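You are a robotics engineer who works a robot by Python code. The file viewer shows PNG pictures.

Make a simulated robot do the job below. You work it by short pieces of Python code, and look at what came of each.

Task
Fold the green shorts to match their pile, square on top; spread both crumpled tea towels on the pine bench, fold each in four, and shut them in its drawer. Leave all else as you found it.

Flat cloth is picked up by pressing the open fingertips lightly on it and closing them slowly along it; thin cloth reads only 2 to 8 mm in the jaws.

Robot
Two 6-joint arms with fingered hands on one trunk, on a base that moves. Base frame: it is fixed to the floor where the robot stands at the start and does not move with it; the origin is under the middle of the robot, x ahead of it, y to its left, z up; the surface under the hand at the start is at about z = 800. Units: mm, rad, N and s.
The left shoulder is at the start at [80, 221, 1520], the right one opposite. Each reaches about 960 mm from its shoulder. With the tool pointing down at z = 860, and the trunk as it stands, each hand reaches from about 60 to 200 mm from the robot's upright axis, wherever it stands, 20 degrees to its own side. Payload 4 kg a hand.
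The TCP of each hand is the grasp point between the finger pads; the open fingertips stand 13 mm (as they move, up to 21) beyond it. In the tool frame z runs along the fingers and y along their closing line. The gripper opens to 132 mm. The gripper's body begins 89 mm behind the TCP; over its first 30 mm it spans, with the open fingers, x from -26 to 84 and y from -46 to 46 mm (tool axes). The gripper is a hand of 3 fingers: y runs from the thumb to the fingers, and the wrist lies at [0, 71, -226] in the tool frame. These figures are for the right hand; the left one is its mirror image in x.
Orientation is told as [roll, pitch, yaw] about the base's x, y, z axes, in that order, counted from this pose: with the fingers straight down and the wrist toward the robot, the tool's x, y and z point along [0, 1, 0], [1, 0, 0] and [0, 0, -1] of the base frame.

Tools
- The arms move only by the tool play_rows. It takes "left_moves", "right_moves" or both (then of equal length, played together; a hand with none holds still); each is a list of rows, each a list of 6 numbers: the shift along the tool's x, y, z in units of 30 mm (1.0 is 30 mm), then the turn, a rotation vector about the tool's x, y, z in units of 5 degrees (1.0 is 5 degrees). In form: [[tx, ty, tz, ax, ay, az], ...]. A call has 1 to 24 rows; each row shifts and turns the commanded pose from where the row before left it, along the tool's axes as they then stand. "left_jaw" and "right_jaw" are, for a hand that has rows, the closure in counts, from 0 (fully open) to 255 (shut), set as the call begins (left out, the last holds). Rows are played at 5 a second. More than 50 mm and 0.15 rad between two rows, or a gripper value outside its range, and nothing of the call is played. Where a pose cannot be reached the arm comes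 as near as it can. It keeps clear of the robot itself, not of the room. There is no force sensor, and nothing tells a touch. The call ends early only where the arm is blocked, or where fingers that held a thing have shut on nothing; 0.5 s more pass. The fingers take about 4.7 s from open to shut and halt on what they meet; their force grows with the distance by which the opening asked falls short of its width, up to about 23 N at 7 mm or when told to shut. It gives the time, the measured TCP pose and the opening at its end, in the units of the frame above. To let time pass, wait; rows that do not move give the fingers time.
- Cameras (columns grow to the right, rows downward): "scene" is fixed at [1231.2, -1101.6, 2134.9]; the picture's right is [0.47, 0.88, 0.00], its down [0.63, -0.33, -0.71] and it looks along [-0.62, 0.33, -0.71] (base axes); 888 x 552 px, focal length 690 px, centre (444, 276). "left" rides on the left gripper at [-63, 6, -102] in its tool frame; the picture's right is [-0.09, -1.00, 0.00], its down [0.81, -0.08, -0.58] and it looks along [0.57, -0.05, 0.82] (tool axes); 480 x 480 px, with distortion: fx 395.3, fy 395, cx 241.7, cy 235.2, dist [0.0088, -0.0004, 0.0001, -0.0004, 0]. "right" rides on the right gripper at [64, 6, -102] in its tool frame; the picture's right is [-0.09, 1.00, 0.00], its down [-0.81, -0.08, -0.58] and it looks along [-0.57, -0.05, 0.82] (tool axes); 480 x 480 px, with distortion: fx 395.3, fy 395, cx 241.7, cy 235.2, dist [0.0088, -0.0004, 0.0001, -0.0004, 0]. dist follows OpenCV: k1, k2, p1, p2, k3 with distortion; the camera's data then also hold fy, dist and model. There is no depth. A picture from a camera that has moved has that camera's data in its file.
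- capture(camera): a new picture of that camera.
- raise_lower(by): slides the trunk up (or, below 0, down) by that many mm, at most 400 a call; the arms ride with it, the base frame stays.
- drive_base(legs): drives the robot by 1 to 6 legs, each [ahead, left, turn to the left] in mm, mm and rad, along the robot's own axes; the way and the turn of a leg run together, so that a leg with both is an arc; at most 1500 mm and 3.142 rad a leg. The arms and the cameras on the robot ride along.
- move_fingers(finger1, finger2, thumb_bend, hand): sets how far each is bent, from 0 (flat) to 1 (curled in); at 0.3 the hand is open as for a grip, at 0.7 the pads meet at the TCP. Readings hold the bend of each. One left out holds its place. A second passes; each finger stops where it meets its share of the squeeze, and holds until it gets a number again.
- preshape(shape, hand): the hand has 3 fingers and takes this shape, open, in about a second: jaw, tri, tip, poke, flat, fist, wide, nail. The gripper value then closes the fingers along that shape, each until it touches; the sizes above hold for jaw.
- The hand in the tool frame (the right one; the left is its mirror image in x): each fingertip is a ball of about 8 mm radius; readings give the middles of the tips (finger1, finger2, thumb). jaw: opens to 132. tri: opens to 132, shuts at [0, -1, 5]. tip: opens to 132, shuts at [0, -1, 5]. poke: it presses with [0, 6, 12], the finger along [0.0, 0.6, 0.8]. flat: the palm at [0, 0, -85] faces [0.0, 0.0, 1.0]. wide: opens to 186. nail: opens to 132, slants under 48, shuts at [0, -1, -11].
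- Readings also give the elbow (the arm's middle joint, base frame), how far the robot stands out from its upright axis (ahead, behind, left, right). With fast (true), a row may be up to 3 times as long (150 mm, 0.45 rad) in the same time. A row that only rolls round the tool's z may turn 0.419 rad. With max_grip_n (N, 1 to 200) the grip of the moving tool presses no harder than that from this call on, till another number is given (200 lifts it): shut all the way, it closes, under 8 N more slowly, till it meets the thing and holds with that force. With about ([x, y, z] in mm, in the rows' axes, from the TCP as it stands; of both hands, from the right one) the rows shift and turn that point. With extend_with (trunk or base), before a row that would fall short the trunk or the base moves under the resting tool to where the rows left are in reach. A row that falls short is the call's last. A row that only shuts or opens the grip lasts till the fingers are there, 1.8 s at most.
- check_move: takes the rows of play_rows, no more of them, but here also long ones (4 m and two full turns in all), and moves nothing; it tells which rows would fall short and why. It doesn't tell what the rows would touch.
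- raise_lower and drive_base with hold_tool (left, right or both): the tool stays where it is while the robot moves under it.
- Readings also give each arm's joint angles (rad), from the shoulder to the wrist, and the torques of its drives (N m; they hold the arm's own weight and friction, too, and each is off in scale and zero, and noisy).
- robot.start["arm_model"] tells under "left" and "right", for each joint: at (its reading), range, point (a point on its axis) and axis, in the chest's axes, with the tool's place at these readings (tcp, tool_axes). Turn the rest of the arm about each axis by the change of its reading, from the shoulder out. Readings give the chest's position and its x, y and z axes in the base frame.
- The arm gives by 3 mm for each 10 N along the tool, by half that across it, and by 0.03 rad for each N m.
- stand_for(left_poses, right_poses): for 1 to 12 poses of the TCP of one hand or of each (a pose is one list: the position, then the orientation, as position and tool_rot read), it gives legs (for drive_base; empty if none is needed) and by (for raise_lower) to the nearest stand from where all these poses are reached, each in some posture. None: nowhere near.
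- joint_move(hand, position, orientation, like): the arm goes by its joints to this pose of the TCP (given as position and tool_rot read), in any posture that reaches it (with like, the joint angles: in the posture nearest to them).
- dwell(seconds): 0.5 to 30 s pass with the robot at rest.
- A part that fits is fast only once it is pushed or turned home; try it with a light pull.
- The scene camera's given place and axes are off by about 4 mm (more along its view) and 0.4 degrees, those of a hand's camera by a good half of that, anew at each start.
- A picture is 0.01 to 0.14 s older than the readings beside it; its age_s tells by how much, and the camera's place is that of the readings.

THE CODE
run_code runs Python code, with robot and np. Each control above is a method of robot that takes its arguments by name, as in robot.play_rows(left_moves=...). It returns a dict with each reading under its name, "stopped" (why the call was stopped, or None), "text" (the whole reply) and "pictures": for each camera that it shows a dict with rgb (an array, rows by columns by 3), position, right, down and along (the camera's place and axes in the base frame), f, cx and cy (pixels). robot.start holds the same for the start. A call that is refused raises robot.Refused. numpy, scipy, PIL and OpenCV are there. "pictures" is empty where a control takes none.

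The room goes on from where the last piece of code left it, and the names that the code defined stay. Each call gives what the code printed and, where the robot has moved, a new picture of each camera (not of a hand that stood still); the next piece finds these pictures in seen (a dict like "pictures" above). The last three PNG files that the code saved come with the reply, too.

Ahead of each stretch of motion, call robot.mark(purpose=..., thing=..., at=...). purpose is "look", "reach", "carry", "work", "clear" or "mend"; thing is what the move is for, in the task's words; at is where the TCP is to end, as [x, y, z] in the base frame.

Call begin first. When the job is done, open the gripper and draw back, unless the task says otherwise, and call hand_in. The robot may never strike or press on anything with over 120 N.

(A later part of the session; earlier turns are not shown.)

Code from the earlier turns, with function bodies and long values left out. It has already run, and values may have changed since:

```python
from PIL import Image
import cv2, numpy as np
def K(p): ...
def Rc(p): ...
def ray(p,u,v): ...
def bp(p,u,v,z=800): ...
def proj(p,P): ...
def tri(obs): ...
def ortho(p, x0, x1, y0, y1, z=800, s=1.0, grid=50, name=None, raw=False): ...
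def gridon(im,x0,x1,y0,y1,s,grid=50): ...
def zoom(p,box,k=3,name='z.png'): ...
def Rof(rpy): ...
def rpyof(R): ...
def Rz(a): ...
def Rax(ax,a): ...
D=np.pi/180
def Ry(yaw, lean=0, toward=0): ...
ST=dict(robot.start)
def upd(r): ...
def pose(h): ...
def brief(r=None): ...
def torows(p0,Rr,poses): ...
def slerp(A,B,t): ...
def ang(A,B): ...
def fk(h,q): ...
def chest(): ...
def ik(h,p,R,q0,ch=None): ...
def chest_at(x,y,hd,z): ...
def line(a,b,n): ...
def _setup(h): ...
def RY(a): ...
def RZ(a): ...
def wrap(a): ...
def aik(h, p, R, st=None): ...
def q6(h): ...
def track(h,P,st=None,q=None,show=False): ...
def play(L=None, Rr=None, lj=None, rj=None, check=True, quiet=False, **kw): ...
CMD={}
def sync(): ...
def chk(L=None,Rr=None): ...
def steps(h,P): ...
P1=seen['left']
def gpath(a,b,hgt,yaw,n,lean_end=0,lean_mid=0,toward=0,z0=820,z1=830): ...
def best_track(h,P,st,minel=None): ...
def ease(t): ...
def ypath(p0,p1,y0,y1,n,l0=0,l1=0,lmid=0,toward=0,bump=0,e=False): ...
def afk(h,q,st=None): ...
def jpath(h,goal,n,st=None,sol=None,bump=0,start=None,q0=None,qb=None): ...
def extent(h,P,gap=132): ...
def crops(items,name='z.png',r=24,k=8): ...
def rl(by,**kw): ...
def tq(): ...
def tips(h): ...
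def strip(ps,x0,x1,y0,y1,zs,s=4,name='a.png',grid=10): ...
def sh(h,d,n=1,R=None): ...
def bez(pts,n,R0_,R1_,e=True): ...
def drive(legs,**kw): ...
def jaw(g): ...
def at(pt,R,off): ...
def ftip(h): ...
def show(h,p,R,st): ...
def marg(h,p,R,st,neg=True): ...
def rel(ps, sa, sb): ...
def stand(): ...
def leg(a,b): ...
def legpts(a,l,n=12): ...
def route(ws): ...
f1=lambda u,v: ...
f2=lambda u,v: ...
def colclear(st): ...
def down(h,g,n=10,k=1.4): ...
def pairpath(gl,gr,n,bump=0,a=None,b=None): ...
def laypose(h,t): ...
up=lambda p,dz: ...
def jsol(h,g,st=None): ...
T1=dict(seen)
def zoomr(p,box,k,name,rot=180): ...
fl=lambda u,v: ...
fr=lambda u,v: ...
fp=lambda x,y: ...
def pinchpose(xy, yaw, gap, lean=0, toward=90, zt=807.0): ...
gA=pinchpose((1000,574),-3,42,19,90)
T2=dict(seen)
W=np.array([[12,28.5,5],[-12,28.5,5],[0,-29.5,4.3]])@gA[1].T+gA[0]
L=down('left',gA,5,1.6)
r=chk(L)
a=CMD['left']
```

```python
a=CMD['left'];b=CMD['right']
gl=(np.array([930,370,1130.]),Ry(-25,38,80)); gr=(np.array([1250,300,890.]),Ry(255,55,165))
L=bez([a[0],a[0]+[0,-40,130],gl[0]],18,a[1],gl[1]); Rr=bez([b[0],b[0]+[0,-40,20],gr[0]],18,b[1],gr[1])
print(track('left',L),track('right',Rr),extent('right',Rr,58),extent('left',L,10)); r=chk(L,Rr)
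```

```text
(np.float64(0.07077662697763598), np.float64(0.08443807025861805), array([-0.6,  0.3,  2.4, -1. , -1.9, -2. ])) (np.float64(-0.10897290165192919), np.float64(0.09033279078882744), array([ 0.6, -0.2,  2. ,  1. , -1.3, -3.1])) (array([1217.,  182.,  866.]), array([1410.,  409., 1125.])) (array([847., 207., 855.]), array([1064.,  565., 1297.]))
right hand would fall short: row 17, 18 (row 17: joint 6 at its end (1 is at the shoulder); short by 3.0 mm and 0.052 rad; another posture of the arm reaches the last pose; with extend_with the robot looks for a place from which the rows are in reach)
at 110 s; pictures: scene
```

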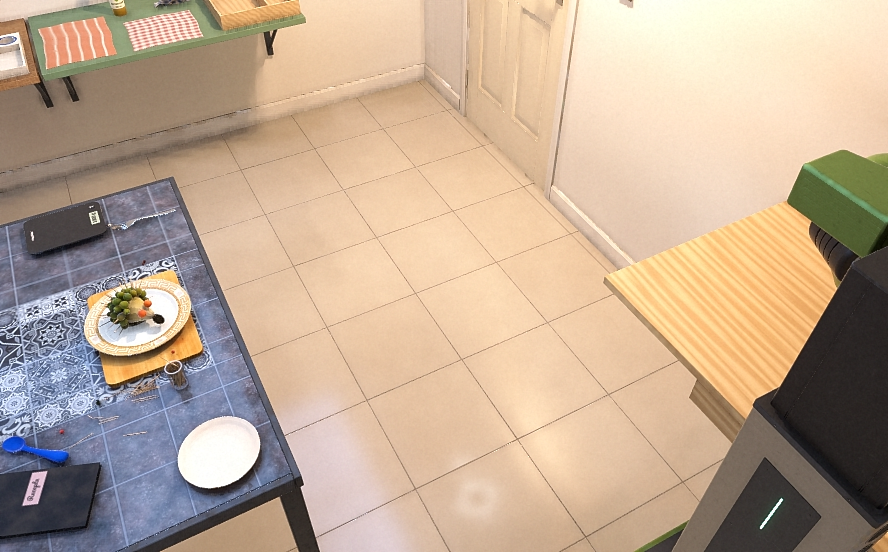

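```python
gl=(np.array([930,410,1130.]),Ry(-25,38,80)); gr=(np.array([1230,230,900.]),Ry(233,52,147))
L=bez([a[0],a[0]+[0,-40,130],gl[0]],18,a[1],gl[1]); Rr=bez([b[0],b[0]+[0,-60,20],gr[0]],18,b[1],gr[1])
print(track('left',L),track('right',Rr),extent('right',Rr,58),extent('left',L,10)); r=chk(L,Rr)
if 'would fall short' not in r['text']:
    robot.mark(purpose='carry',thing='striped tea towel',at=[930,410,1300])
    play(L,Rr,quiet=True); rl(170); brief()
```

```text
(np.float64(0.1159777889110758), np.float64(0.07648702915400629), array([-0.5,  0.4,  2.3, -1. , -1.9, -2. ])) (np.float64(0.10802721767651624), np.float64(0.09335679197403268), array([ 0.6, -0.6,  2.4,  0.8, -1.1, -2.9])) (array([1186.,   75.,  879.]), array([1390.,  405., 1125.])) (array([847., 247., 855.]), array([1064.,  566., 1297.]))
right hand would fall short: row 13, 14, 15, 16, 17, 18 (row 13: the arm would meet the robot's body; short by 10.0 mm and 0.052 rad; no clear posture reaches the last pose from here; it does with the base 71.0 mm ahead and 71.0 to the left; it does with the tool turned by [-0.192, -0.07, 0.157] rad about the base axes; with extend_with the robot looks for a place from which the rows are in reach)
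at 110 s; pictures: scene
```

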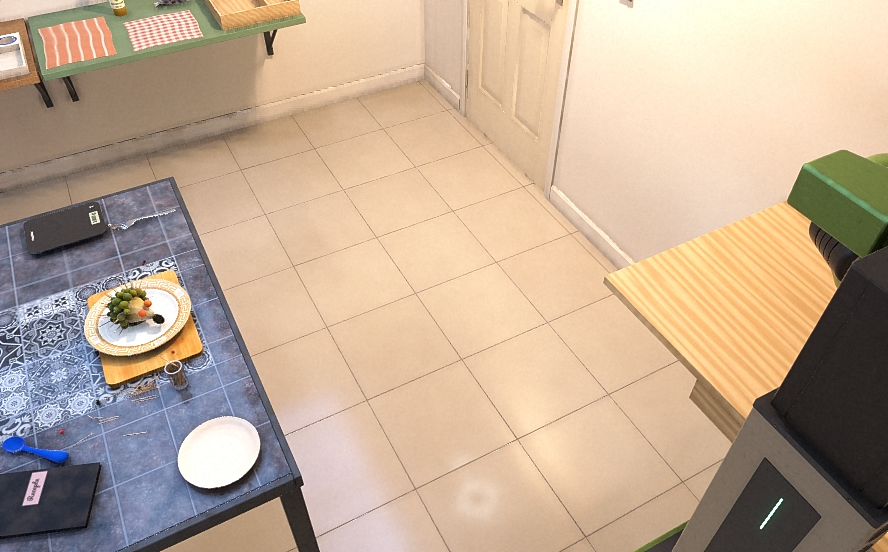

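```python
gl=(np.array([930,430,1130.]),Ry(-25,38,80))
L=bez([a[0],a[0]+[0,-40,130],gl[0]],18,a[1],gl[1])
def ok(L=None,Rr=None):
    a={}
    if L: a['left_moves']=torows(*CMD['left'],L)
    if Rr: a['right_moves']=torows(*CMD['right'],Rr)
    t=robot.check_move(**a)['text']
    if 'would fall short' in t: print('\n'.join(l[:230] for l in t.split('\n') if 'would fall' in l)); return False
    return True
for p,yw,l,tw in[((1250,320,900),236,50,155),((1240,330,900),232,48,150),((1230,350,900),230,45,150)]:
    gr=(np.array(p,float),Ry(yw,l,tw)); Rr=bez([b[0],b[0]+[0,-30,20],gr[0]],18,b[1],gr[1]); print(track('right',Rr),extent('right',Rr,58))
    if ok(L,Rr):
        robot.mark(purpose='carry',thing='striped tea towel',at=[930,430,1300])
        play(L,Rr,quiet=True); rl(170); brief(); break
```

```text
(np.float64(0.28361958812377175), np.float64(0.07255498166019891), array([ 0.5, -0.2,  2.2,  0.6, -1.2, -2.7])) (array([1208.,  186.,  882.]), array([1395.,  408., 1127.]))
left [ 929.3  429.2 1298.9] [ 37.2   9.  -21.6] gap 0.0 q [-0.49, 0.4, 0.0, 2.26, -0.95, -1.85, -1.93]
right [1249.3  320.3 1069.5] [ -49.5   -6.8 -120.9] gap 58.9 q [0.48, -0.22, 0.0, 2.16, 0.64, -1.21, -2.72]
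base [1011.2, -145.4, 1.561] chest [1011.3, -142.4, 1509.8] t 116.9
at 117 s; pictures: scene, right, left
```

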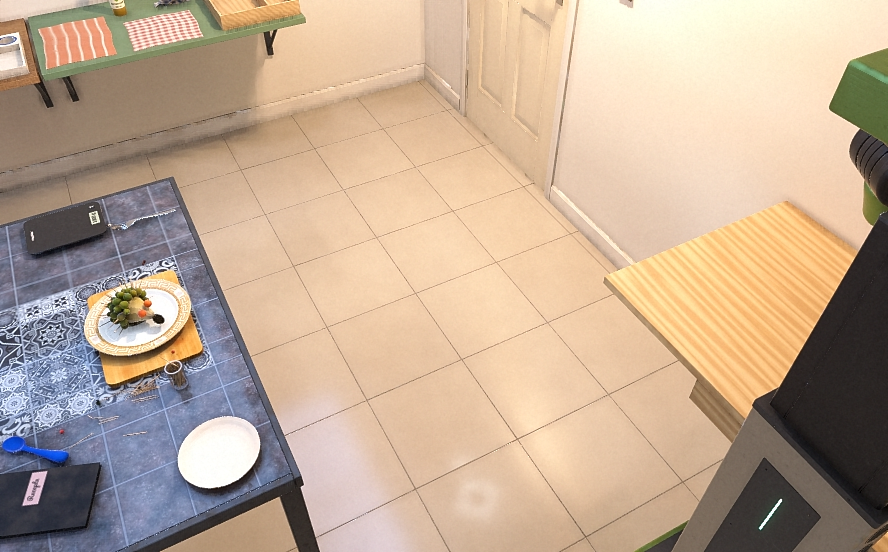

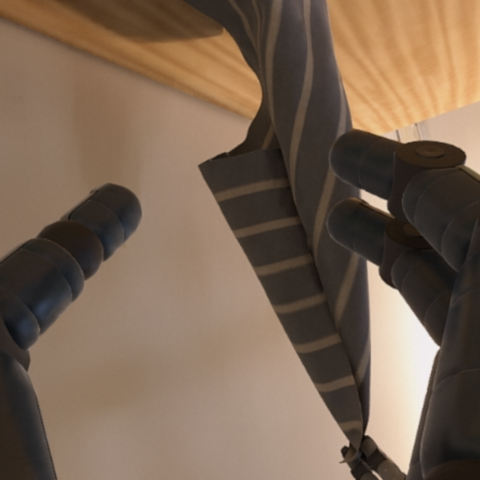

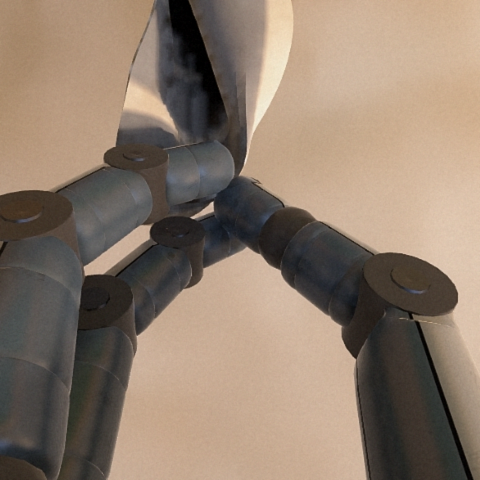

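```python
H1=dict(seen); zoomr(H1['right'],(100,0,440,480),2,'a.png')
p=H1['right']; A_=tips('left')[[0,2]].mean(0); print(A_,proj(p,A_))
r_=ray(p,199,165); o=np.array(p['position'])
for d in range(360,560,20): X=o+r_*d; print(d,X,round(np.linalg.norm(X-A_)))
print('stripes');
for uv in[(217,197),(235,233),(257,271),(277,309),(297,349),(318,388),(338,425)]:
    r2=ray(p,*uv); print(uv,np.degrees(np.arccos(r2@r_)).round(2))
```

```text
[ 932.5  425.  1292.4] [[367.5 451.2]]
360 [1075.4  465.8  983.2] 343
380 [1060.2  477.4  977.4] 344
400 [1045.   489.   971.6] 346
420 [1029.8  500.6  965.8] 349
440 [1014.6  512.3  960. ] 353
460 [999.4 523.9 954.2] 359
480 [984.1 535.5 948.4] 365
500 [968.9 547.1 942.6] 372
520 [953.7 558.7 936.8] 380
540 [938.5 570.3 931. ] 390
stripes
(217, 197) 5.18
(235, 233) 10.99
(257, 271) 17.33
(277, 309) 23.41
(297, 349) 29.45
(318, 388) 35.06
(338, 425) 39.97
at 117 s; pictures: a.png
```

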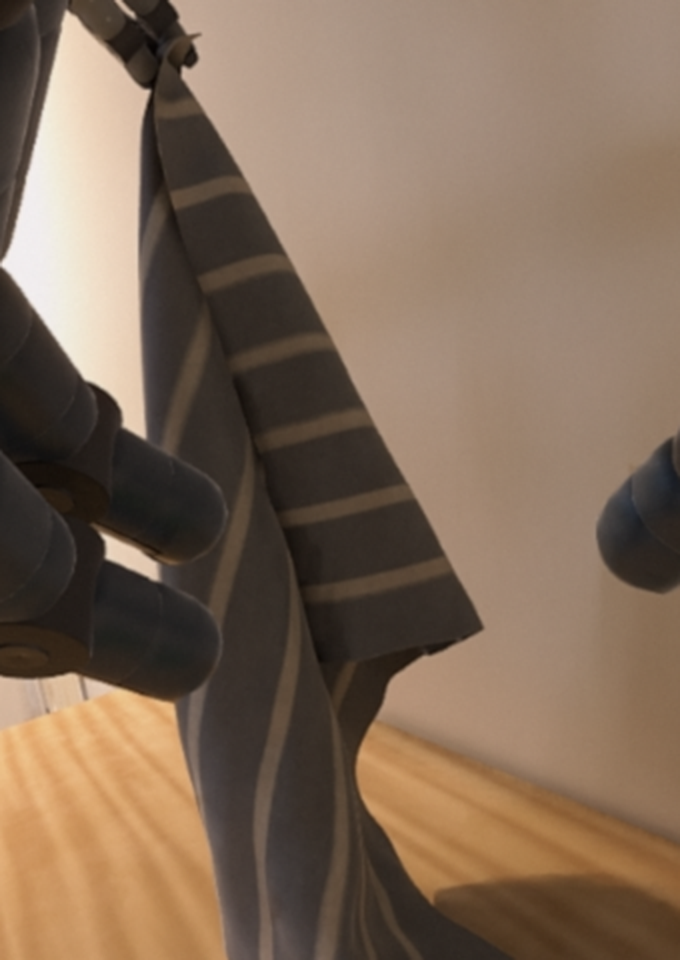

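```python
a=CMD['left']
for rot,extra in[(-70,0),(-70,15),(-60,15)]:
    Rg=Rz(rot*D)@a[1]
    if extra: Rg=Rax([np.sin((80+rot)*D),-np.cos((80+rot)*D),0],extra*D)@Rg
    L=bez([a[0],a[0]+[5,-10,25],[950,410,1330]],14,a[1],Rg); print(rot,extra,track('left',L),extent('left',L,10),ok(L))
```

```text
-70 0 (np.float64(0.1870856843516555), np.float64(0.10797810059772978), array([-0. ,  0.5,  2.2,  0.5, -1.7, -2.6])) (array([ 807.,  259., 1276.]), array([ 997.,  489., 1497.])) True
-70 15 (np.float64(0.14889448105620007), np.float64(0.12430354594569787), array([ 0.1,  0.4,  2.3,  0.7, -1.5, -2.5])) (array([ 773.,  251., 1276.]), array([ 997.,  486., 1467.])) True
-60 15 (np.float64(0.1339689075487347), np.float64(0.10696495826211956), array([ 0. ,  0.3,  2.3,  0.5, -1.5, -2.4])) (array([ 793.,  247., 1276.]), array([ 998.,  478., 1466.])) True
at 120 s; pictures: scene
```

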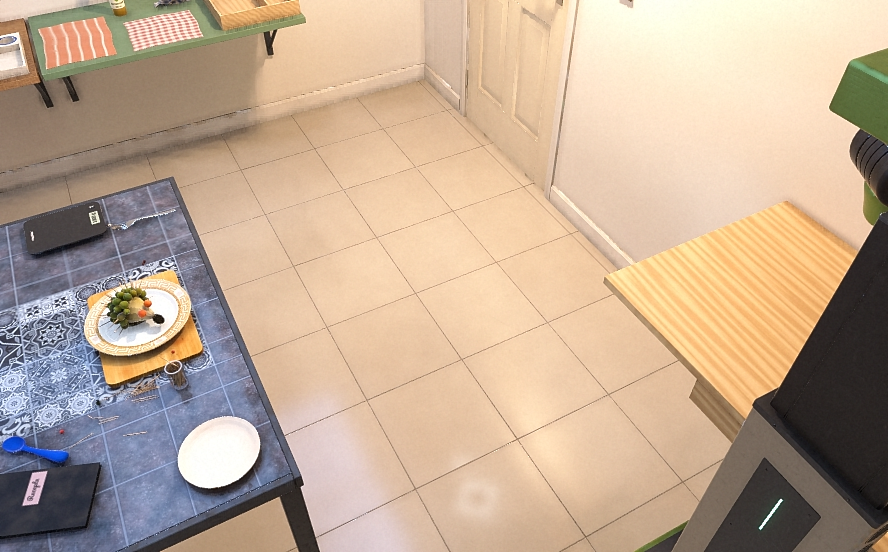

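```python
rot=-70
for p,extra in[([930,420,1370],20),([930,430,1360],25),([940,420,1345],15)]:
    Rg=Rax([np.sin((80+rot)*D),-np.cos((80+rot)*D),0],extra*D)@Rz(rot*D)@a[1]
    L=bez([a[0],a[0]+[0,0,35],p],16,a[1],Rg); Rr=sh('right',[0,0,-45],16); print(track('left',L),extent('left',L,10))
    if ok(L,Rr):
        robot.mark(purpose='work',thing='striped tea towel',at=[p[0],p[1],p[2]+70])
        rl(70); L=[up(x,70) for x in L]; Rr=[up(x,70) for x in Rr]
        play(L,Rr); break
```

```text
(np.float64(0.147809163271035), np.float64(0.1176375904904105), array([ 0.1,  0.4,  2.2,  0.8, -1.5, -2.5])) (array([ 744.,  252., 1277.]), array([ 997.,  496., 1480.]))
left [ 928.1  420.  1440. ] [ 57.3  12.9 -88. ] gap 0.0 q [0.14, 0.44, 0.0, 2.24, 0.79, -1.51, -2.46]
right [1248.6  320.1 1095. ] [ -49.5   -6.8 -120.9] gap 58.9 q [0.48, -0.25, 0.0, 2.05, 0.68, -1.1, -2.81]
base [1011.2, -145.4, 1.561] chest [1010.6, -141.7, 1579.3] t 125.2
left err [-1.9  0.   0. ] ang 0.005
right err [-1.4  0.1  0. ] ang 0.003
at 125 s; pictures: scene, right, left
```

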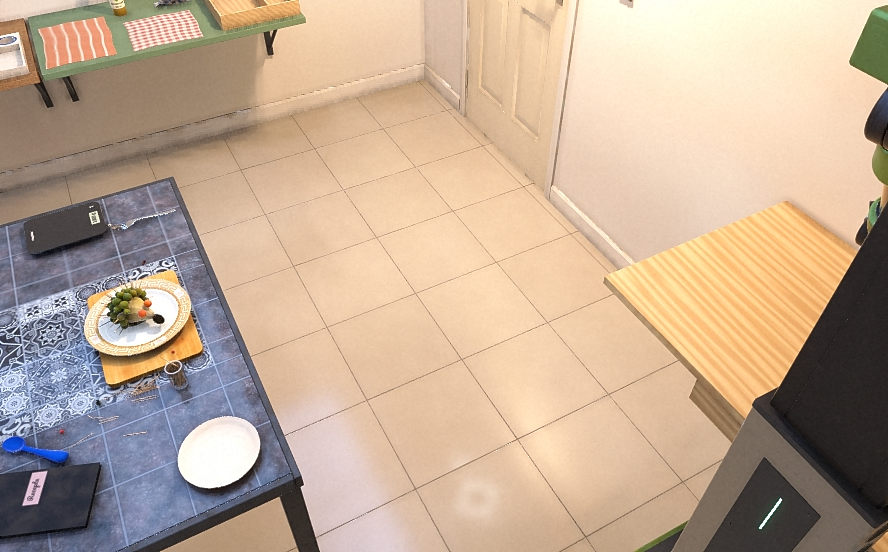

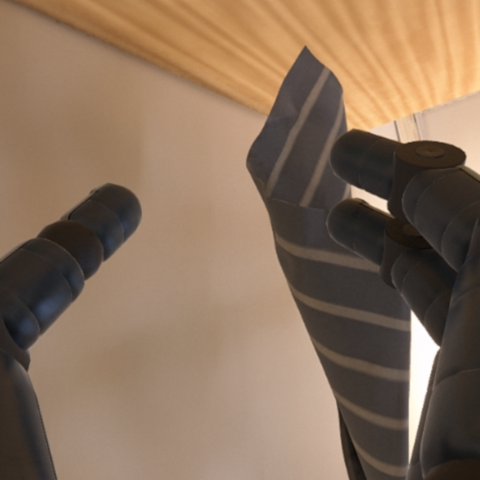

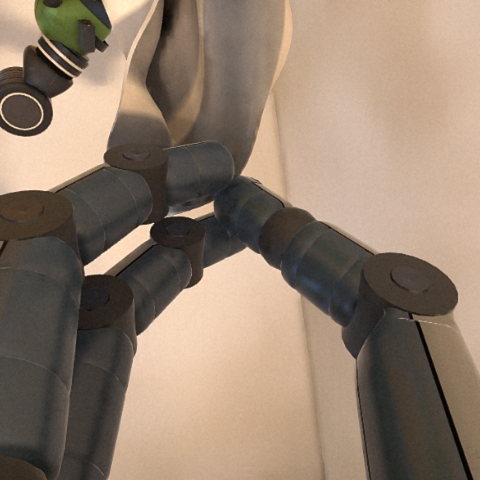

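```python
H2=dict(seen); p2=robot.capture(camera='right')['pictures']['right']
print(np.abs(p2['rgb'].astype(int)-H2['right']['rgb']).mean())
im=np.hstack([H2['right']['rgb'][::-1,::-1],p2['rgb'][::-1,::-1]]); im=np.clip((im/255.)**0.7*255,0,255).astype(np.uint8)
Image.fromarray(im).resize((1600,800),Image.LANCZOS).save('a.png')
A_=tips('left')[[0,2]].mean(0); print(A_,proj(p2,[[A_[0],A_[1],z] for z in(1300,1200,1100,1000,900,850)]))
```

```text
5.168872974537037
[ 927.5  416.4 1432.9] [[372.5 432.6]
 [351.8 337.4]
 [332.1 247.1]
 [313.4 160.9]
 [295.6  78.5]
 [287.   38.5]]
at 127 s; pictures: a.png
```

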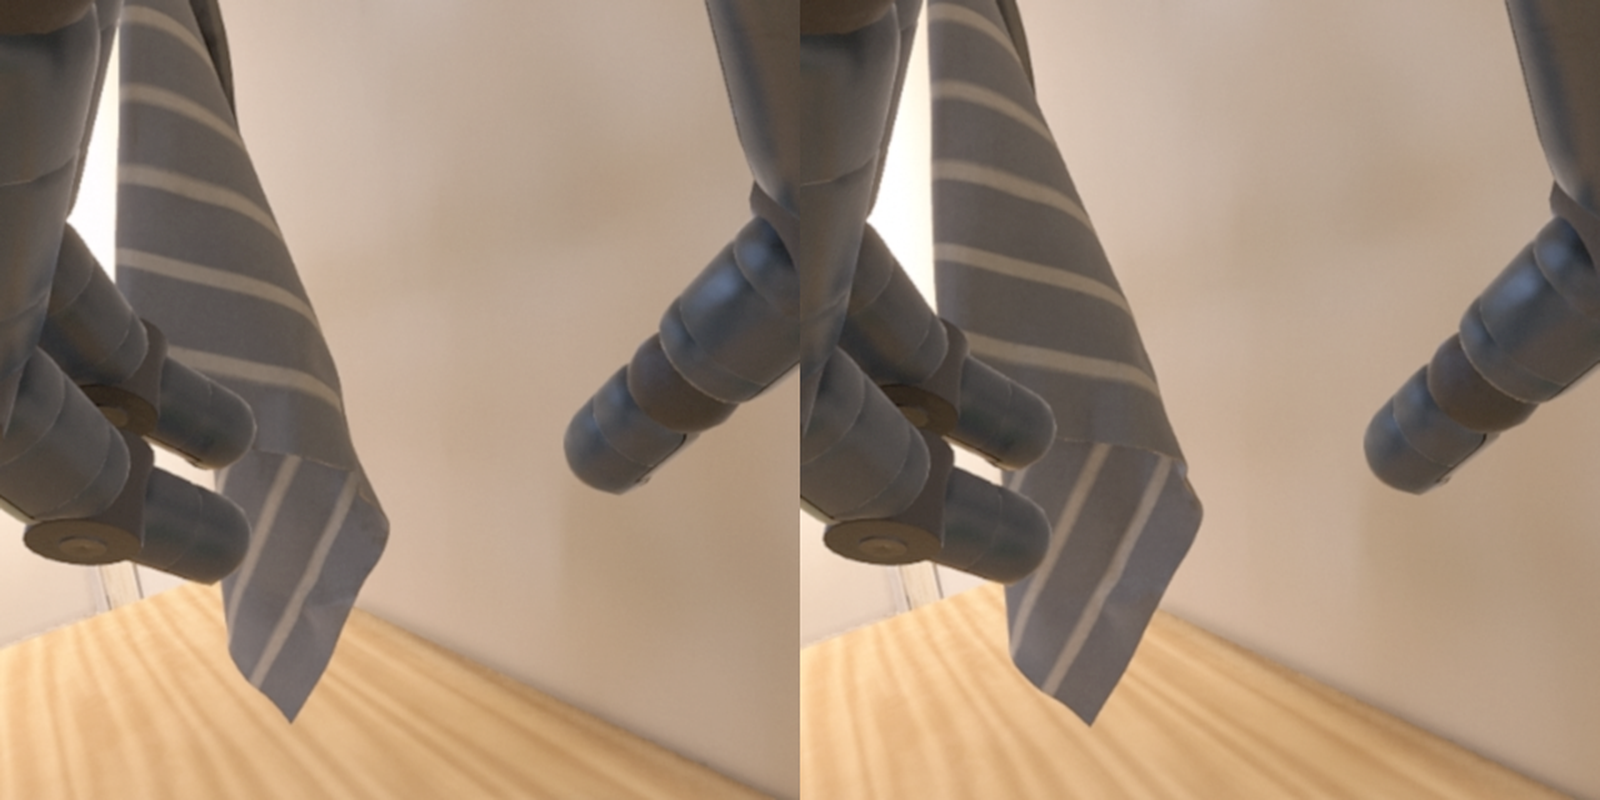

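```python
a=CMD['left']
def turnpath(a,p1,deg,n):
    return [(a[0]+(np.array(p1)-a[0])*s,Rz(deg*s*D)@a[1]) for s in[0.5-0.5*np.cos(np.pi*(i+1)/n) for i in range(n)]]
for p in([915,420,1430],[915,440,1430]):
    L=turnpath(a,p,68,16); print(track('left',L),extent('left',L,10))
    if ok(L):
        robot.mark(purpose='work',thing='striped tea towel',at=p); play(L); break
H3={'right':robot.capture(camera='right')['pictures']['right']}
```

```text
(np.float64(0.03485952481193477), np.float64(0.18554935670757908), array([-0.5,  0.3,  2.5, -0.9, -1.6, -1.8])) (array([ 745.,  207., 1402.]), array([ 984.,  495., 1544.]))
left [ 913.7  420.3 1429.7] [ 57.2  12.6 -19.9] gap 0.0 q [-0.49, 0.29, 0.0, 2.47, -0.94, -1.62, -1.8]
right [1249.2  320.1 1095. ] [ -49.5   -6.8 -120.9] gap 58.9 q [0.48, -0.25, 0.0, 2.05, 0.68, -1.1, -2.81]
base [1011.2, -145.4, 1.561] chest [1011.3, -142.2, 1579.3] t 131.0
left err [-1.3  0.3 -0.3] ang 0.004
at 131 s; pictures: scene, left
```

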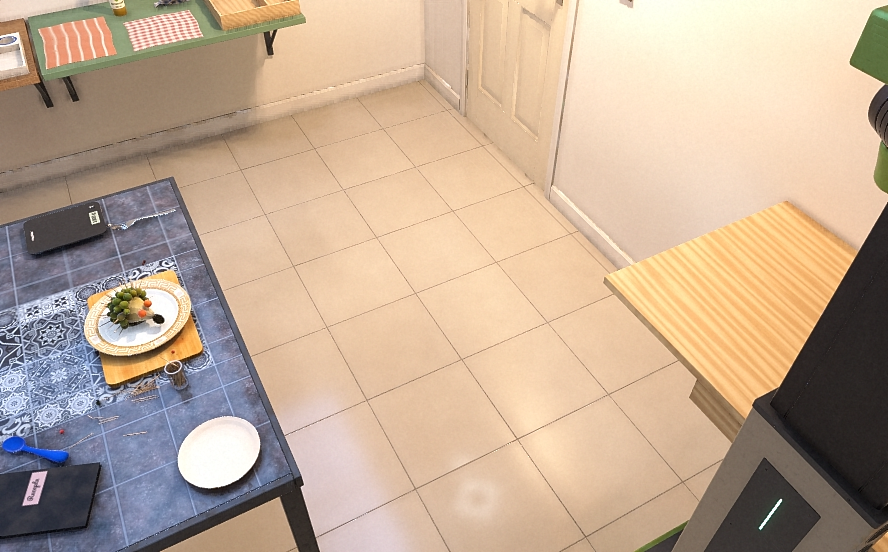

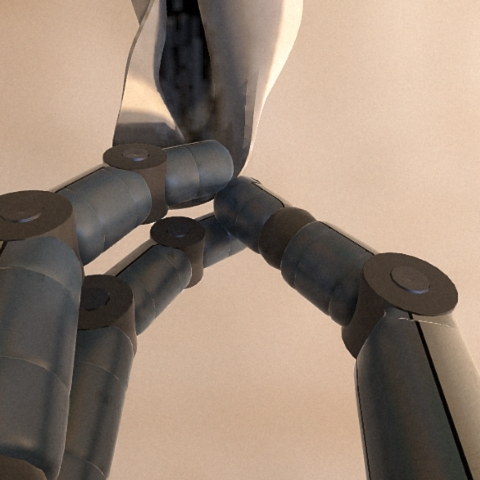

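```python
def bright(rgb,g=0.7): return np.clip((rgb/255.)**g*255,0,255).astype(np.uint8)
def cap(c): return robot.capture(camera=c)['pictures'][c]
p2=cap('right')
im=np.hstack([H3['right']['rgb'][::-1,::-1],p2['rgb'][::-1,::-1]])
Image.fromarray(bright(im)).resize((1600,800),Image.LANCZOS).save('a.png')
```

```text
at 132 s; pictures: a.png
```

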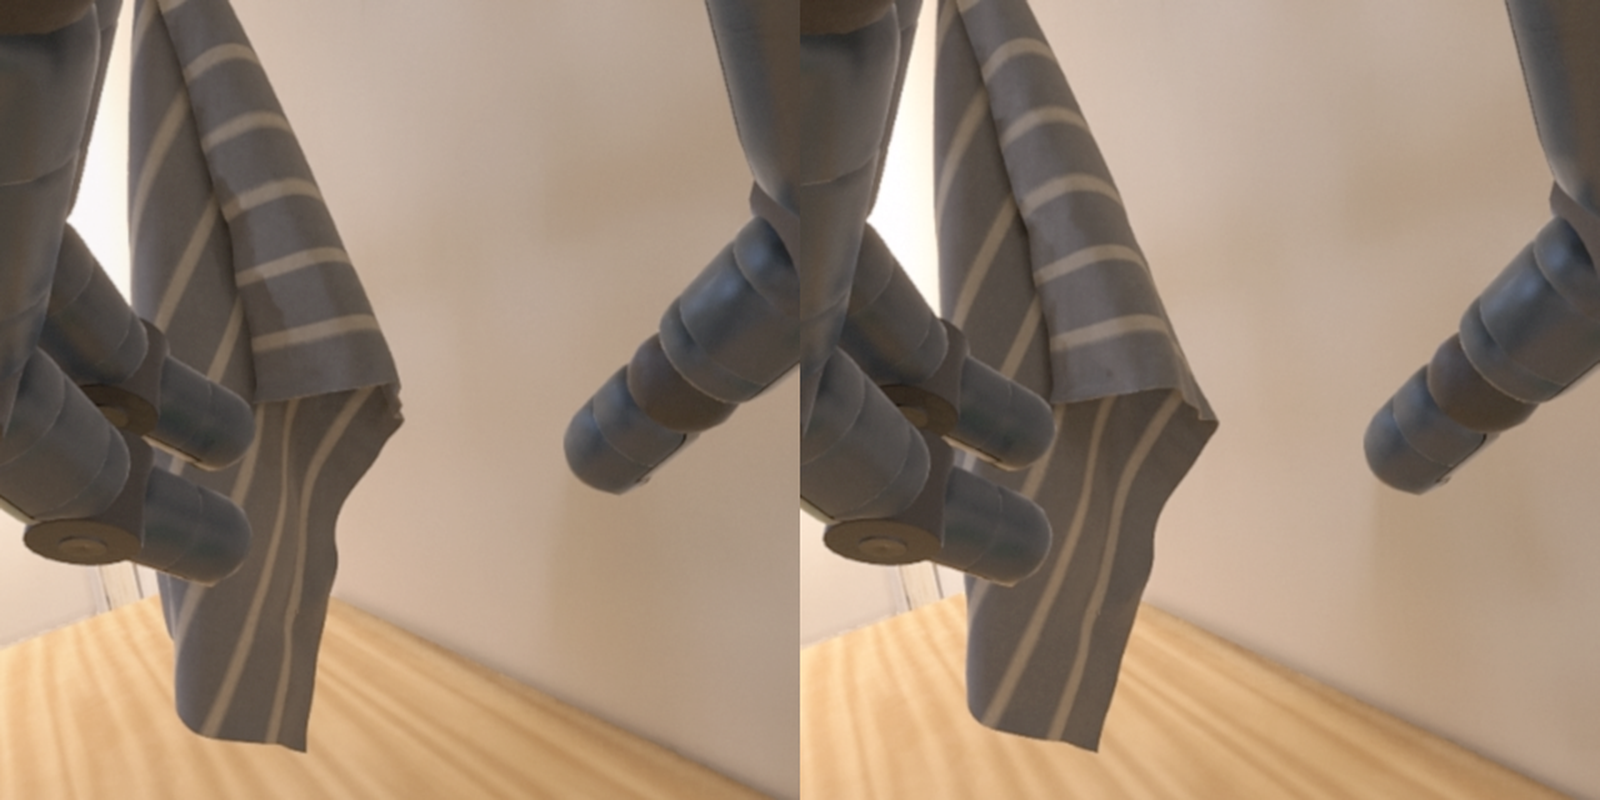

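```python
H3['right']=p2
A_=tips('left')[[0,2]].mean(0); o=np.array(p2['position'])
def onsphere(p,u,v,c,r):
    d=ray(p,u,v); o=np.array(p['position']); b=d@(c-o); disc=b*b-((c-o)@(c-o)-r*r)
    return [o+d*(b+s*np.sqrt(max(disc,0))) for s in(-1,1)]
rw=lambda u,v:(479.5-u/1.6667,479.5-v/1.6667)
print(A_,onsphere(p2,*rw(255,402),A_,354))
# depth from stripe pitch along the flap's left border
pts=[rw(u-800,v) for u,v in[(1056,403),(1053,344),(1036,278),(1021,212),(1005,141),(990,72)]]
from scipy.optimize import least_squares
def res(x):
    Bp=x[:3]; u=(A_-Bp)/np.linalg.norm(A_-Bp); P=[Bp]+[Bp+u*(x[3]+46*k) for k in range(5)]
    return (proj(p2,P)-np.array(pts)).ravel()
s=least_squares(res,[1000,385,1085,42]); print(s.x,np.abs(s.fun).max(),np.linalg.norm(s.x[:3]-A_))
Bq=s.x[:3]
Rg=Ry(150,125,150); print(Rg.round(2))
pre=(Bq+np.array([10,25,10])-Rg[:,2]*115,Rg); print(pre[0],show('right',*pre,stand()),show('right',Bq+[10,25,15],Rg,stand()))
```

```text
[ 917.4  418.6 1421.8] [array([1048.1,  373.9, 1095.9]), array([ 823.6,  461.6, 1083.2])]
[ 896.6  441.7 1086.6   42.4] 6.073715754623663 336.5906387146052
[[-0.5  0.5 -0.7]
 [-0.9 -0.3  0.4]
 [-0.   0.8  0.6]]
[ 988.2  419.6 1030.7] [([-0.1, 0.4, 0.2, 2.1, -1.1, -2.6], -0.05), ([-0.1, 0.4, 0.2, -1.1, 1.1, 0.6], -0.05)] [([-0.3, 0.4, 0.6, 2.0, -0.8, -2.3], 0.16), ([-0.3, 0.4, 0.6, -1.1, 0.8, 0.9], 0.16)]
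at 132 s; pictures: none, as the robot has not moved
```

```python
a=CMD['left'];b=CMD['right']
gl=(np.array([800,390,1270.]),Ry(-25,42,85)); gr=(np.array([1200,330,1140.]),Ry(230,10,140))
L=bez([a[0],gl[0]],12,a[1],gl[1]); Rr=bez([b[0],gr[0]],12,b[1],gr[1]); print(track('left',L),track('right',Rr))
if ok(L,Rr):
    robot.mark(purpose='work',thing='striped tea towel',at=[540,390,1140])
    play(L,Rr,rj=jaw(44),quiet=True); drive(route([(750,-160,90)])); rl(-130); brief()
```

```text
(np.float64(0.09313065544480237), np.float64(0.043652769759095586), array([-0.2, -0.1,  2.4, -0.8, -1.5, -1.8])) (np.float64(0.2478228239726996), np.float64(0.10181763631588048), array([-0.2, -0.1,  2.2, -0.4, -1.6, -2.4]))
[-16.2 260.5   0. ] clear 87 ymin -160
left [ 530.3  372.8 1269. ] [ 40.6  13.2 -19.1] gap 0.0 q [-0.2, -0.06, 0.0, 2.43, -0.76, -1.45, -1.81]
right [ 932.   318.1 1140.2] [  -9.7    0.  -129.4] gap 44.0 q [-0.17, -0.06, 0.0, 2.22, -0.41, -1.56, -2.35]
base [753.5, -157.9, 1.571] chest [749.0, -157.1, 1579.3] t 138.0
left [ 532.5  373.8 1139.7] [ 40.6  13.3 -19.1] gap 0.0 q [-0.2, -0.06, 0.0, 2.43, -0.76, -1.45, -1.81]
right [ 933.8  318.7 1010.6] [  -9.8   -0.1 -129.4] gap 44.0 q [-0.17, -0.06, 0.0, 2.22, -0.41, -1.56, -2.35]
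base [753.7, -157.8, 1.571] chest [751.7, -156.4, 1449.1] t 140.2
at 140 s; pictures: scene, right, left
```

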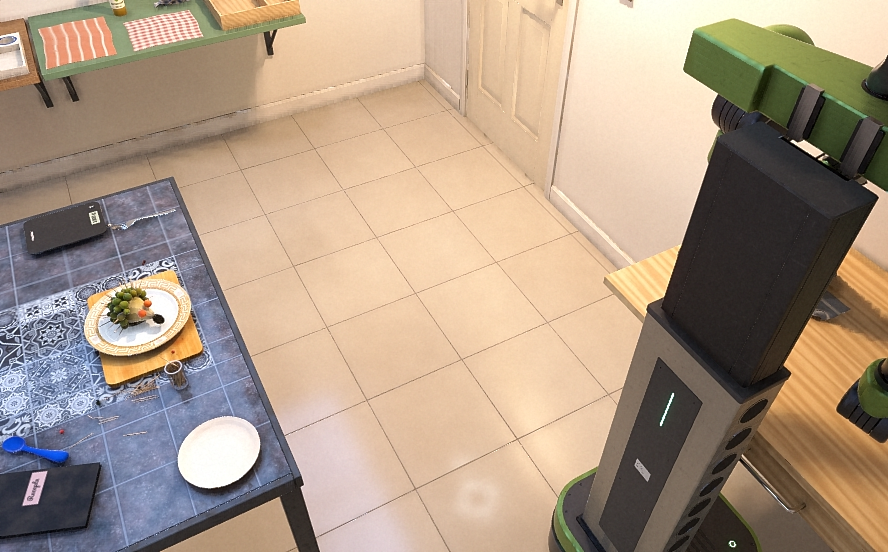

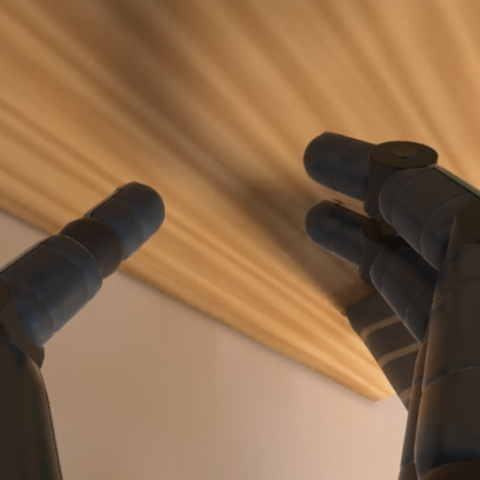

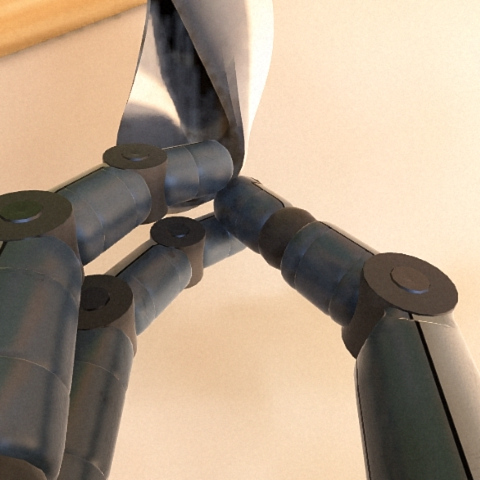

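```python
C=dict(seen); zoom(C['scene'],(790,260,888,360),9,'a.png'); zoomr(C['right'],(300,240,480,440),4,'b.png')
print(bp(C['scene'],848,306,802),bp(C['scene'],828,320,802),bp(C['scene'],814,316,802),bp(C['right'],345,315,802),bp(C['right'],378,293,802))
```

```text
[649.6 402.3 802. ] [659.1 316.4 802. ] [632.6 295.7 802. ] [570.3 476.3 802. ] [581.5 419.4 802. ]
at 140 s; pictures: a.png, b.png
```

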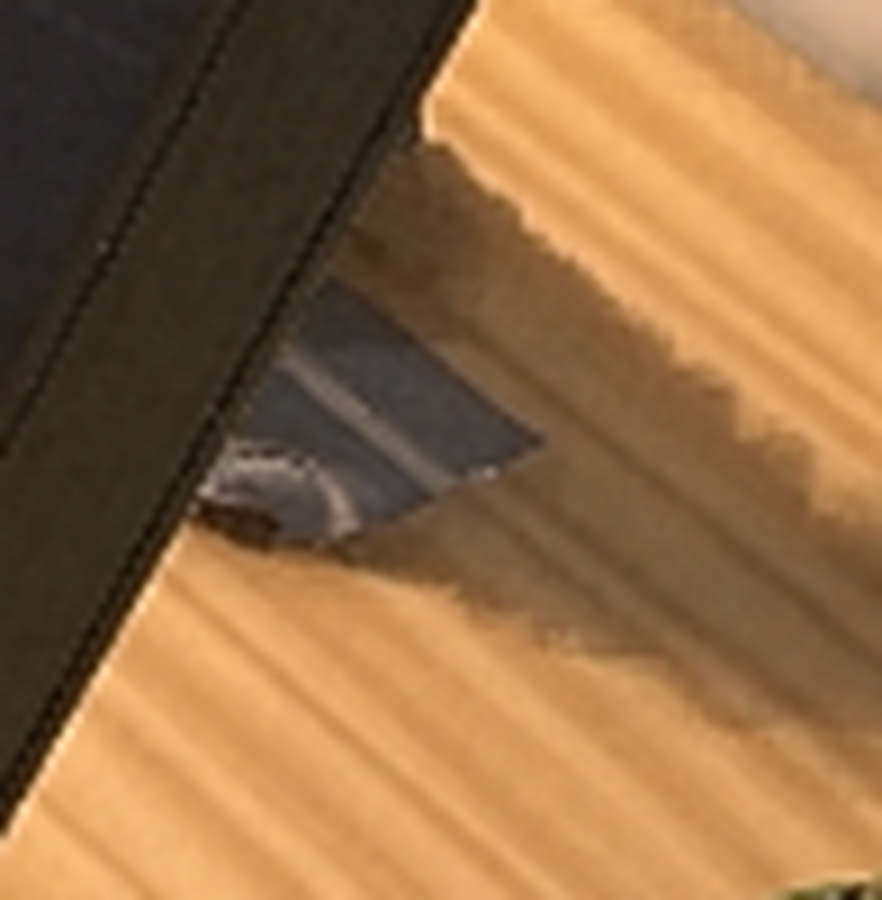

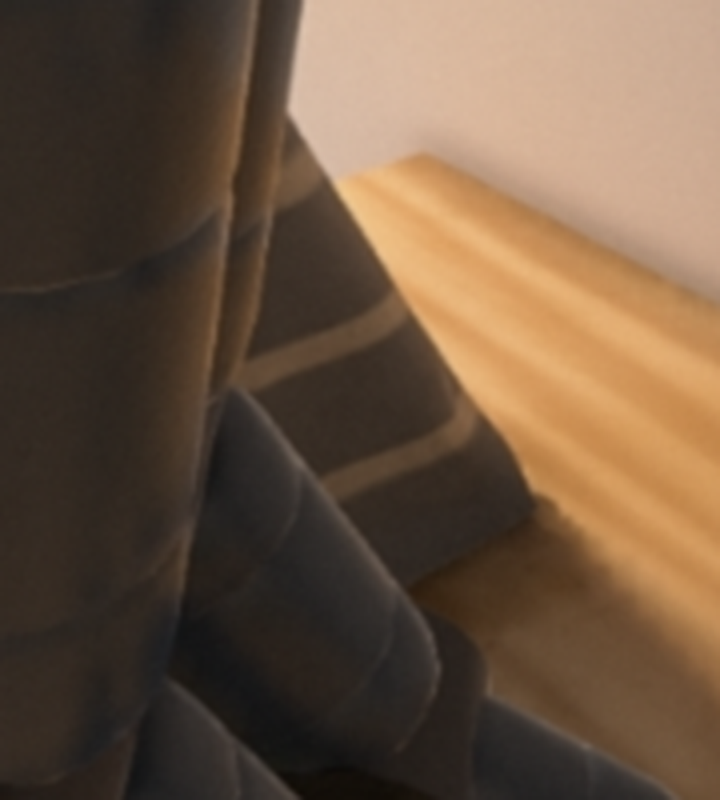

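```python
a=CMD['left'];b=CMD['right']
gl=(np.array([395,365,1020.]),Ry(-25,30,85)); gr=(np.array([740,375,960.]),Ry(248,0,0))
L=bez([a[0],gl[0]],12,a[1],gl[1]); Rr=bez([b[0],gr[0]],12,b[1],gr[1]); print(track('left',L),track('right',Rr))
if ok(L,Rr):
    robot.mark(purpose='reach',thing='striped tea towel',at=[650,390,815])
    play(L,Rr)
```

```text
(np.float64(0.1511081316372258), np.float64(0.0492892913499886), array([ 0.3, -0.1,  2.2, -0.4, -1.2, -2.1])) (np.float64(0.37058680314703585), np.float64(0.058927007323315905), array([-0.6,  0.3,  1.7, -0.6, -1.5, -2.3]))
left [ 396.7  365.5 1020.2] [ 28.5  10.  -22.7] gap 0.0 q [0.26, -0.11, 0.0, 2.19, -0.42, -1.17, -2.1]
right [740.9 374.7 960. ] [  -0.1    0.1 -111.9] gap 44.0 q [-0.59, 0.26, 0.0, 1.69, -0.56, -1.51, -2.26]
base [753.7, -157.8, 1.571] chest [750.5, -156.4, 1449.2] t 144.5
left err [1.7 0.5 0.2] ang 0.005
right err [ 0.9 -0.3  0. ] ang 0.003
at 144 s; pictures: scene, right, left
```

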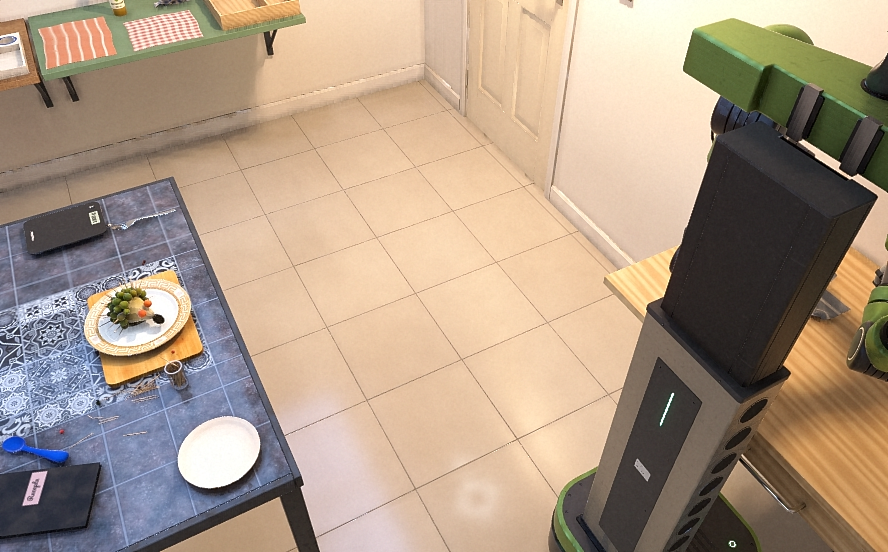

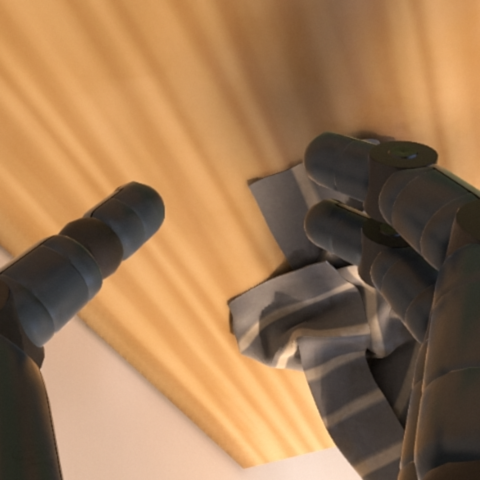

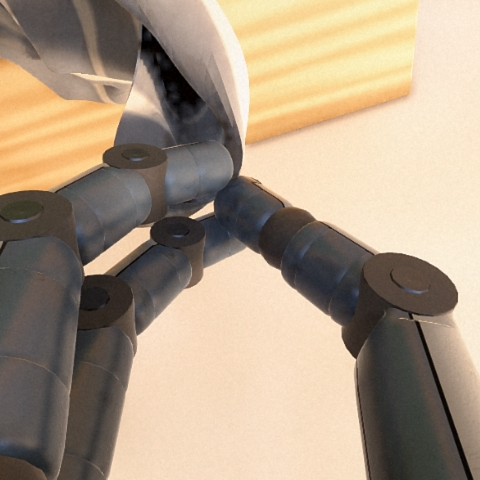

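```python
C=dict(seen)
def zoomb(p,box,k,name,rot=180,g=0.7):
    im=Image.fromarray(bright(p['rgb'],g)).crop(box); im=im.resize((im.width*k,im.height*k),Image.LANCZOS).rotate(rot,expand=True); im.save(name)
zoomb(C['right'],(210,120,440,480),3,'a.png')
a_=ortho(C['right'],380,720,250,560,803,2.2); b_=ortho(C['left'],380,720,250,560,803,2.2)
Image.fromarray(bright(np.hstack([a_,b_]),0.8)).save('b.png')
print(bp(C['right'],248,182,801),bp(C['right'],326,261,803))
```

```text
[674.5 403.5 801. ] [579.3 378.  803. ]
at 144 s; pictures: a.png, b.png
```

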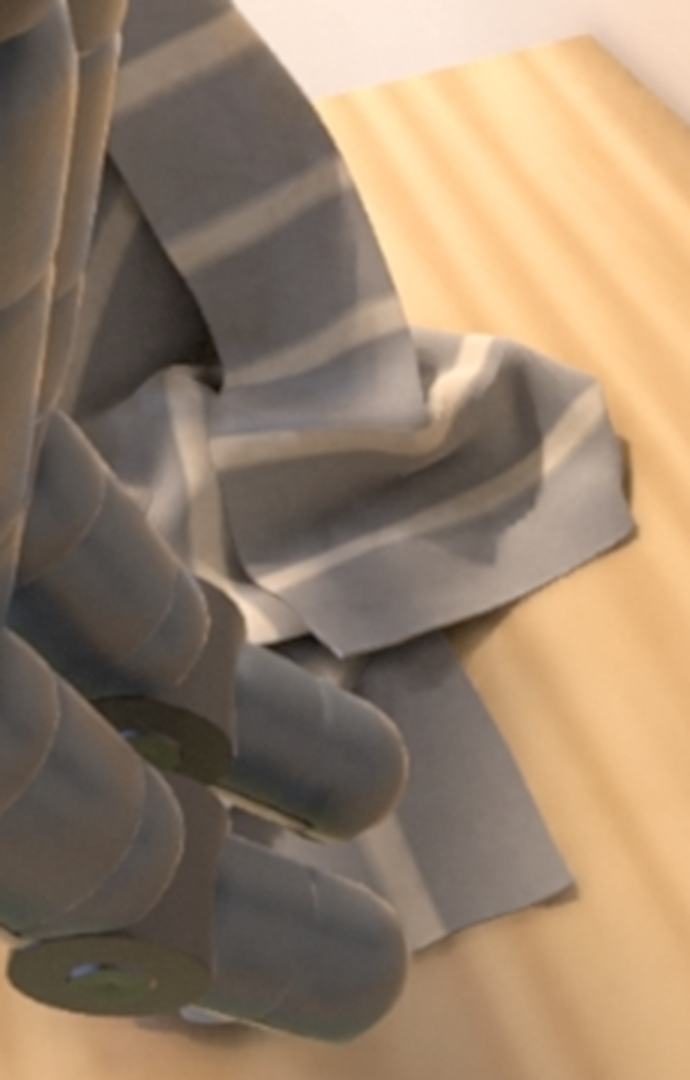

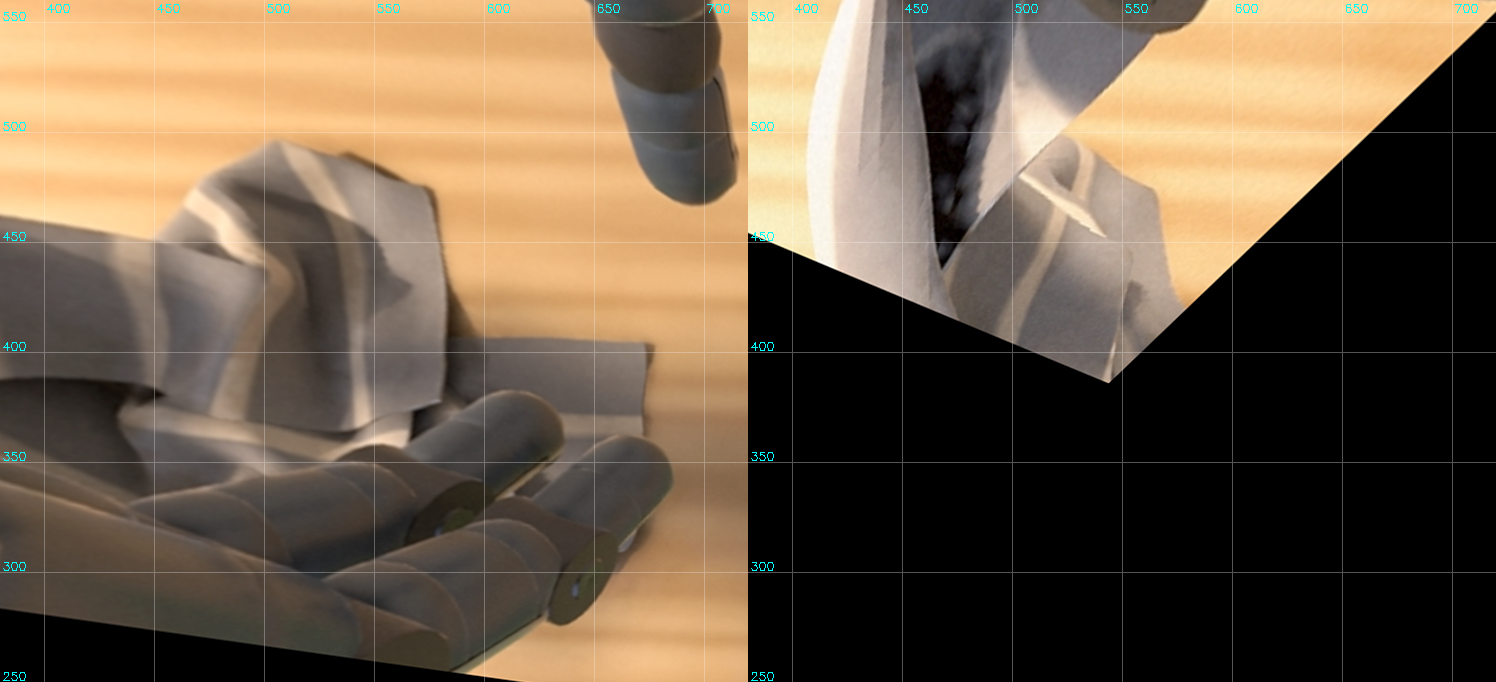

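```python
b=CMD['right']; gr=(np.array([650,385,885.]),Ry(185,32,185))
Rr=bez([b[0],b[0]+[-30,0,-10],gr[0]],12,b[1],gr[1]); print(track('right',Rr),extent('right',Rr,44),steps('right',Rr))
if ok(None,Rr):
    robot.mark(purpose='reach',thing='striped tea towel',at=[570,390,830])
    play(None,Rr); print(tips('right'))
```

```text
(np.float64(0.30340340504393737), np.float64(0.0980999189885432), array([-0.5,  0.4,  1.2, -0.1, -1.7, -1.2])) (array([605., 298., 854.]), array([ 828.,  452., 1187.])) (np.float64(12.604648872651445), np.float64(0.10167763070938421))
left [ 397.2  365.8 1020.5] [ 28.5  10.  -22.7] gap 0.0 q [0.25, -0.11, 0.0, 2.19, -0.42, -1.17, -2.1]
right [650.8 385.4 885.1] [   0.   -31.9 -175. ] gap 44.0 q [-0.51, 0.43, 0.0, 1.22, -0.13, -1.71, -1.16]
base [753.7, -157.8, 1.571] chest [750.6, -156.1, 1449.2] t 147.4
right err [0.8 0.4 0.1] ang 0.002
[[623.7 371.  896.7]
 [621.2 394.7 896.5]
 [674.4 387.3 865.1]]
at 147 s; pictures: scene, right
```

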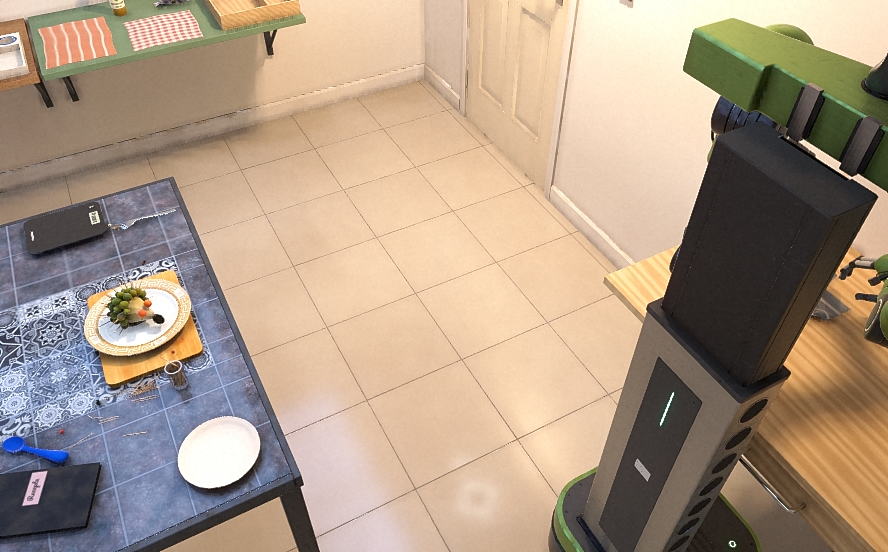

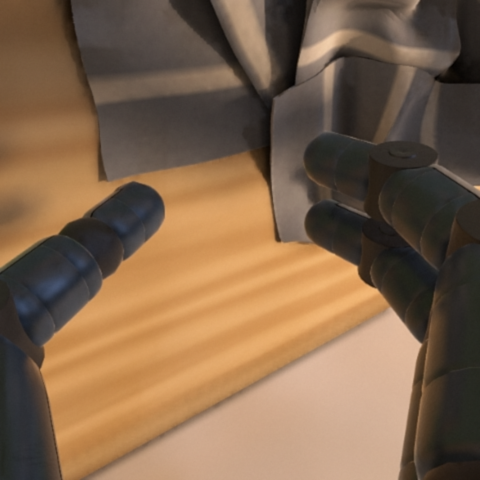

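```python
brief(); C5=dict(seen); pa=C['right']; pb=C5['right']
zoomb(pb,(190,0,400,260),4,'a.png',rot=0,g=0.6); zoomb(pa,(220,230,400,380),6,'b.png',rot=0,g=0.6)
print('B',tri([(pa,326,261),(pb,273,97)]))
print('P',tri([(pa,228,303),(pb,281,241)]))
print('C',tri([(pa,248,182),(pb,105,180)]))
print('stripe7 end',tri([(pa,354,286),(pb,327,65)]))
```

```text
left [ 397.2  365.8 1020.5] [ 28.5  10.  -22.7] gap 0.0 q [0.25, -0.11, 0.0, 2.19, -0.42, -1.17, -2.1]
right [650.8 385.4 885.1] [   0.   -31.9 -175. ] gap 44.0 q [-0.51, 0.43, 0.0, 1.22, -0.13, -1.71, -1.16]
base [753.7, -157.8, 1.571] chest [750.6, -156.1, 1449.2] t 147.4
B (array([576.6, 378.1, 798.6]), [1.0251312823300036, 1.5948841688873279])
P (array([557.6, 483.4, 784.9]), [0.1192002756389641, 0.195391949575421])
C (array([669.3, 405.7, 789.5]), [0.5556770833857765, 0.8878904445423065])
stripe7 end (array([541.8, 365.5, 801.3]), [1.761089102611451, 2.74385100547726])
at 147 s; pictures: a.png, b.png
```

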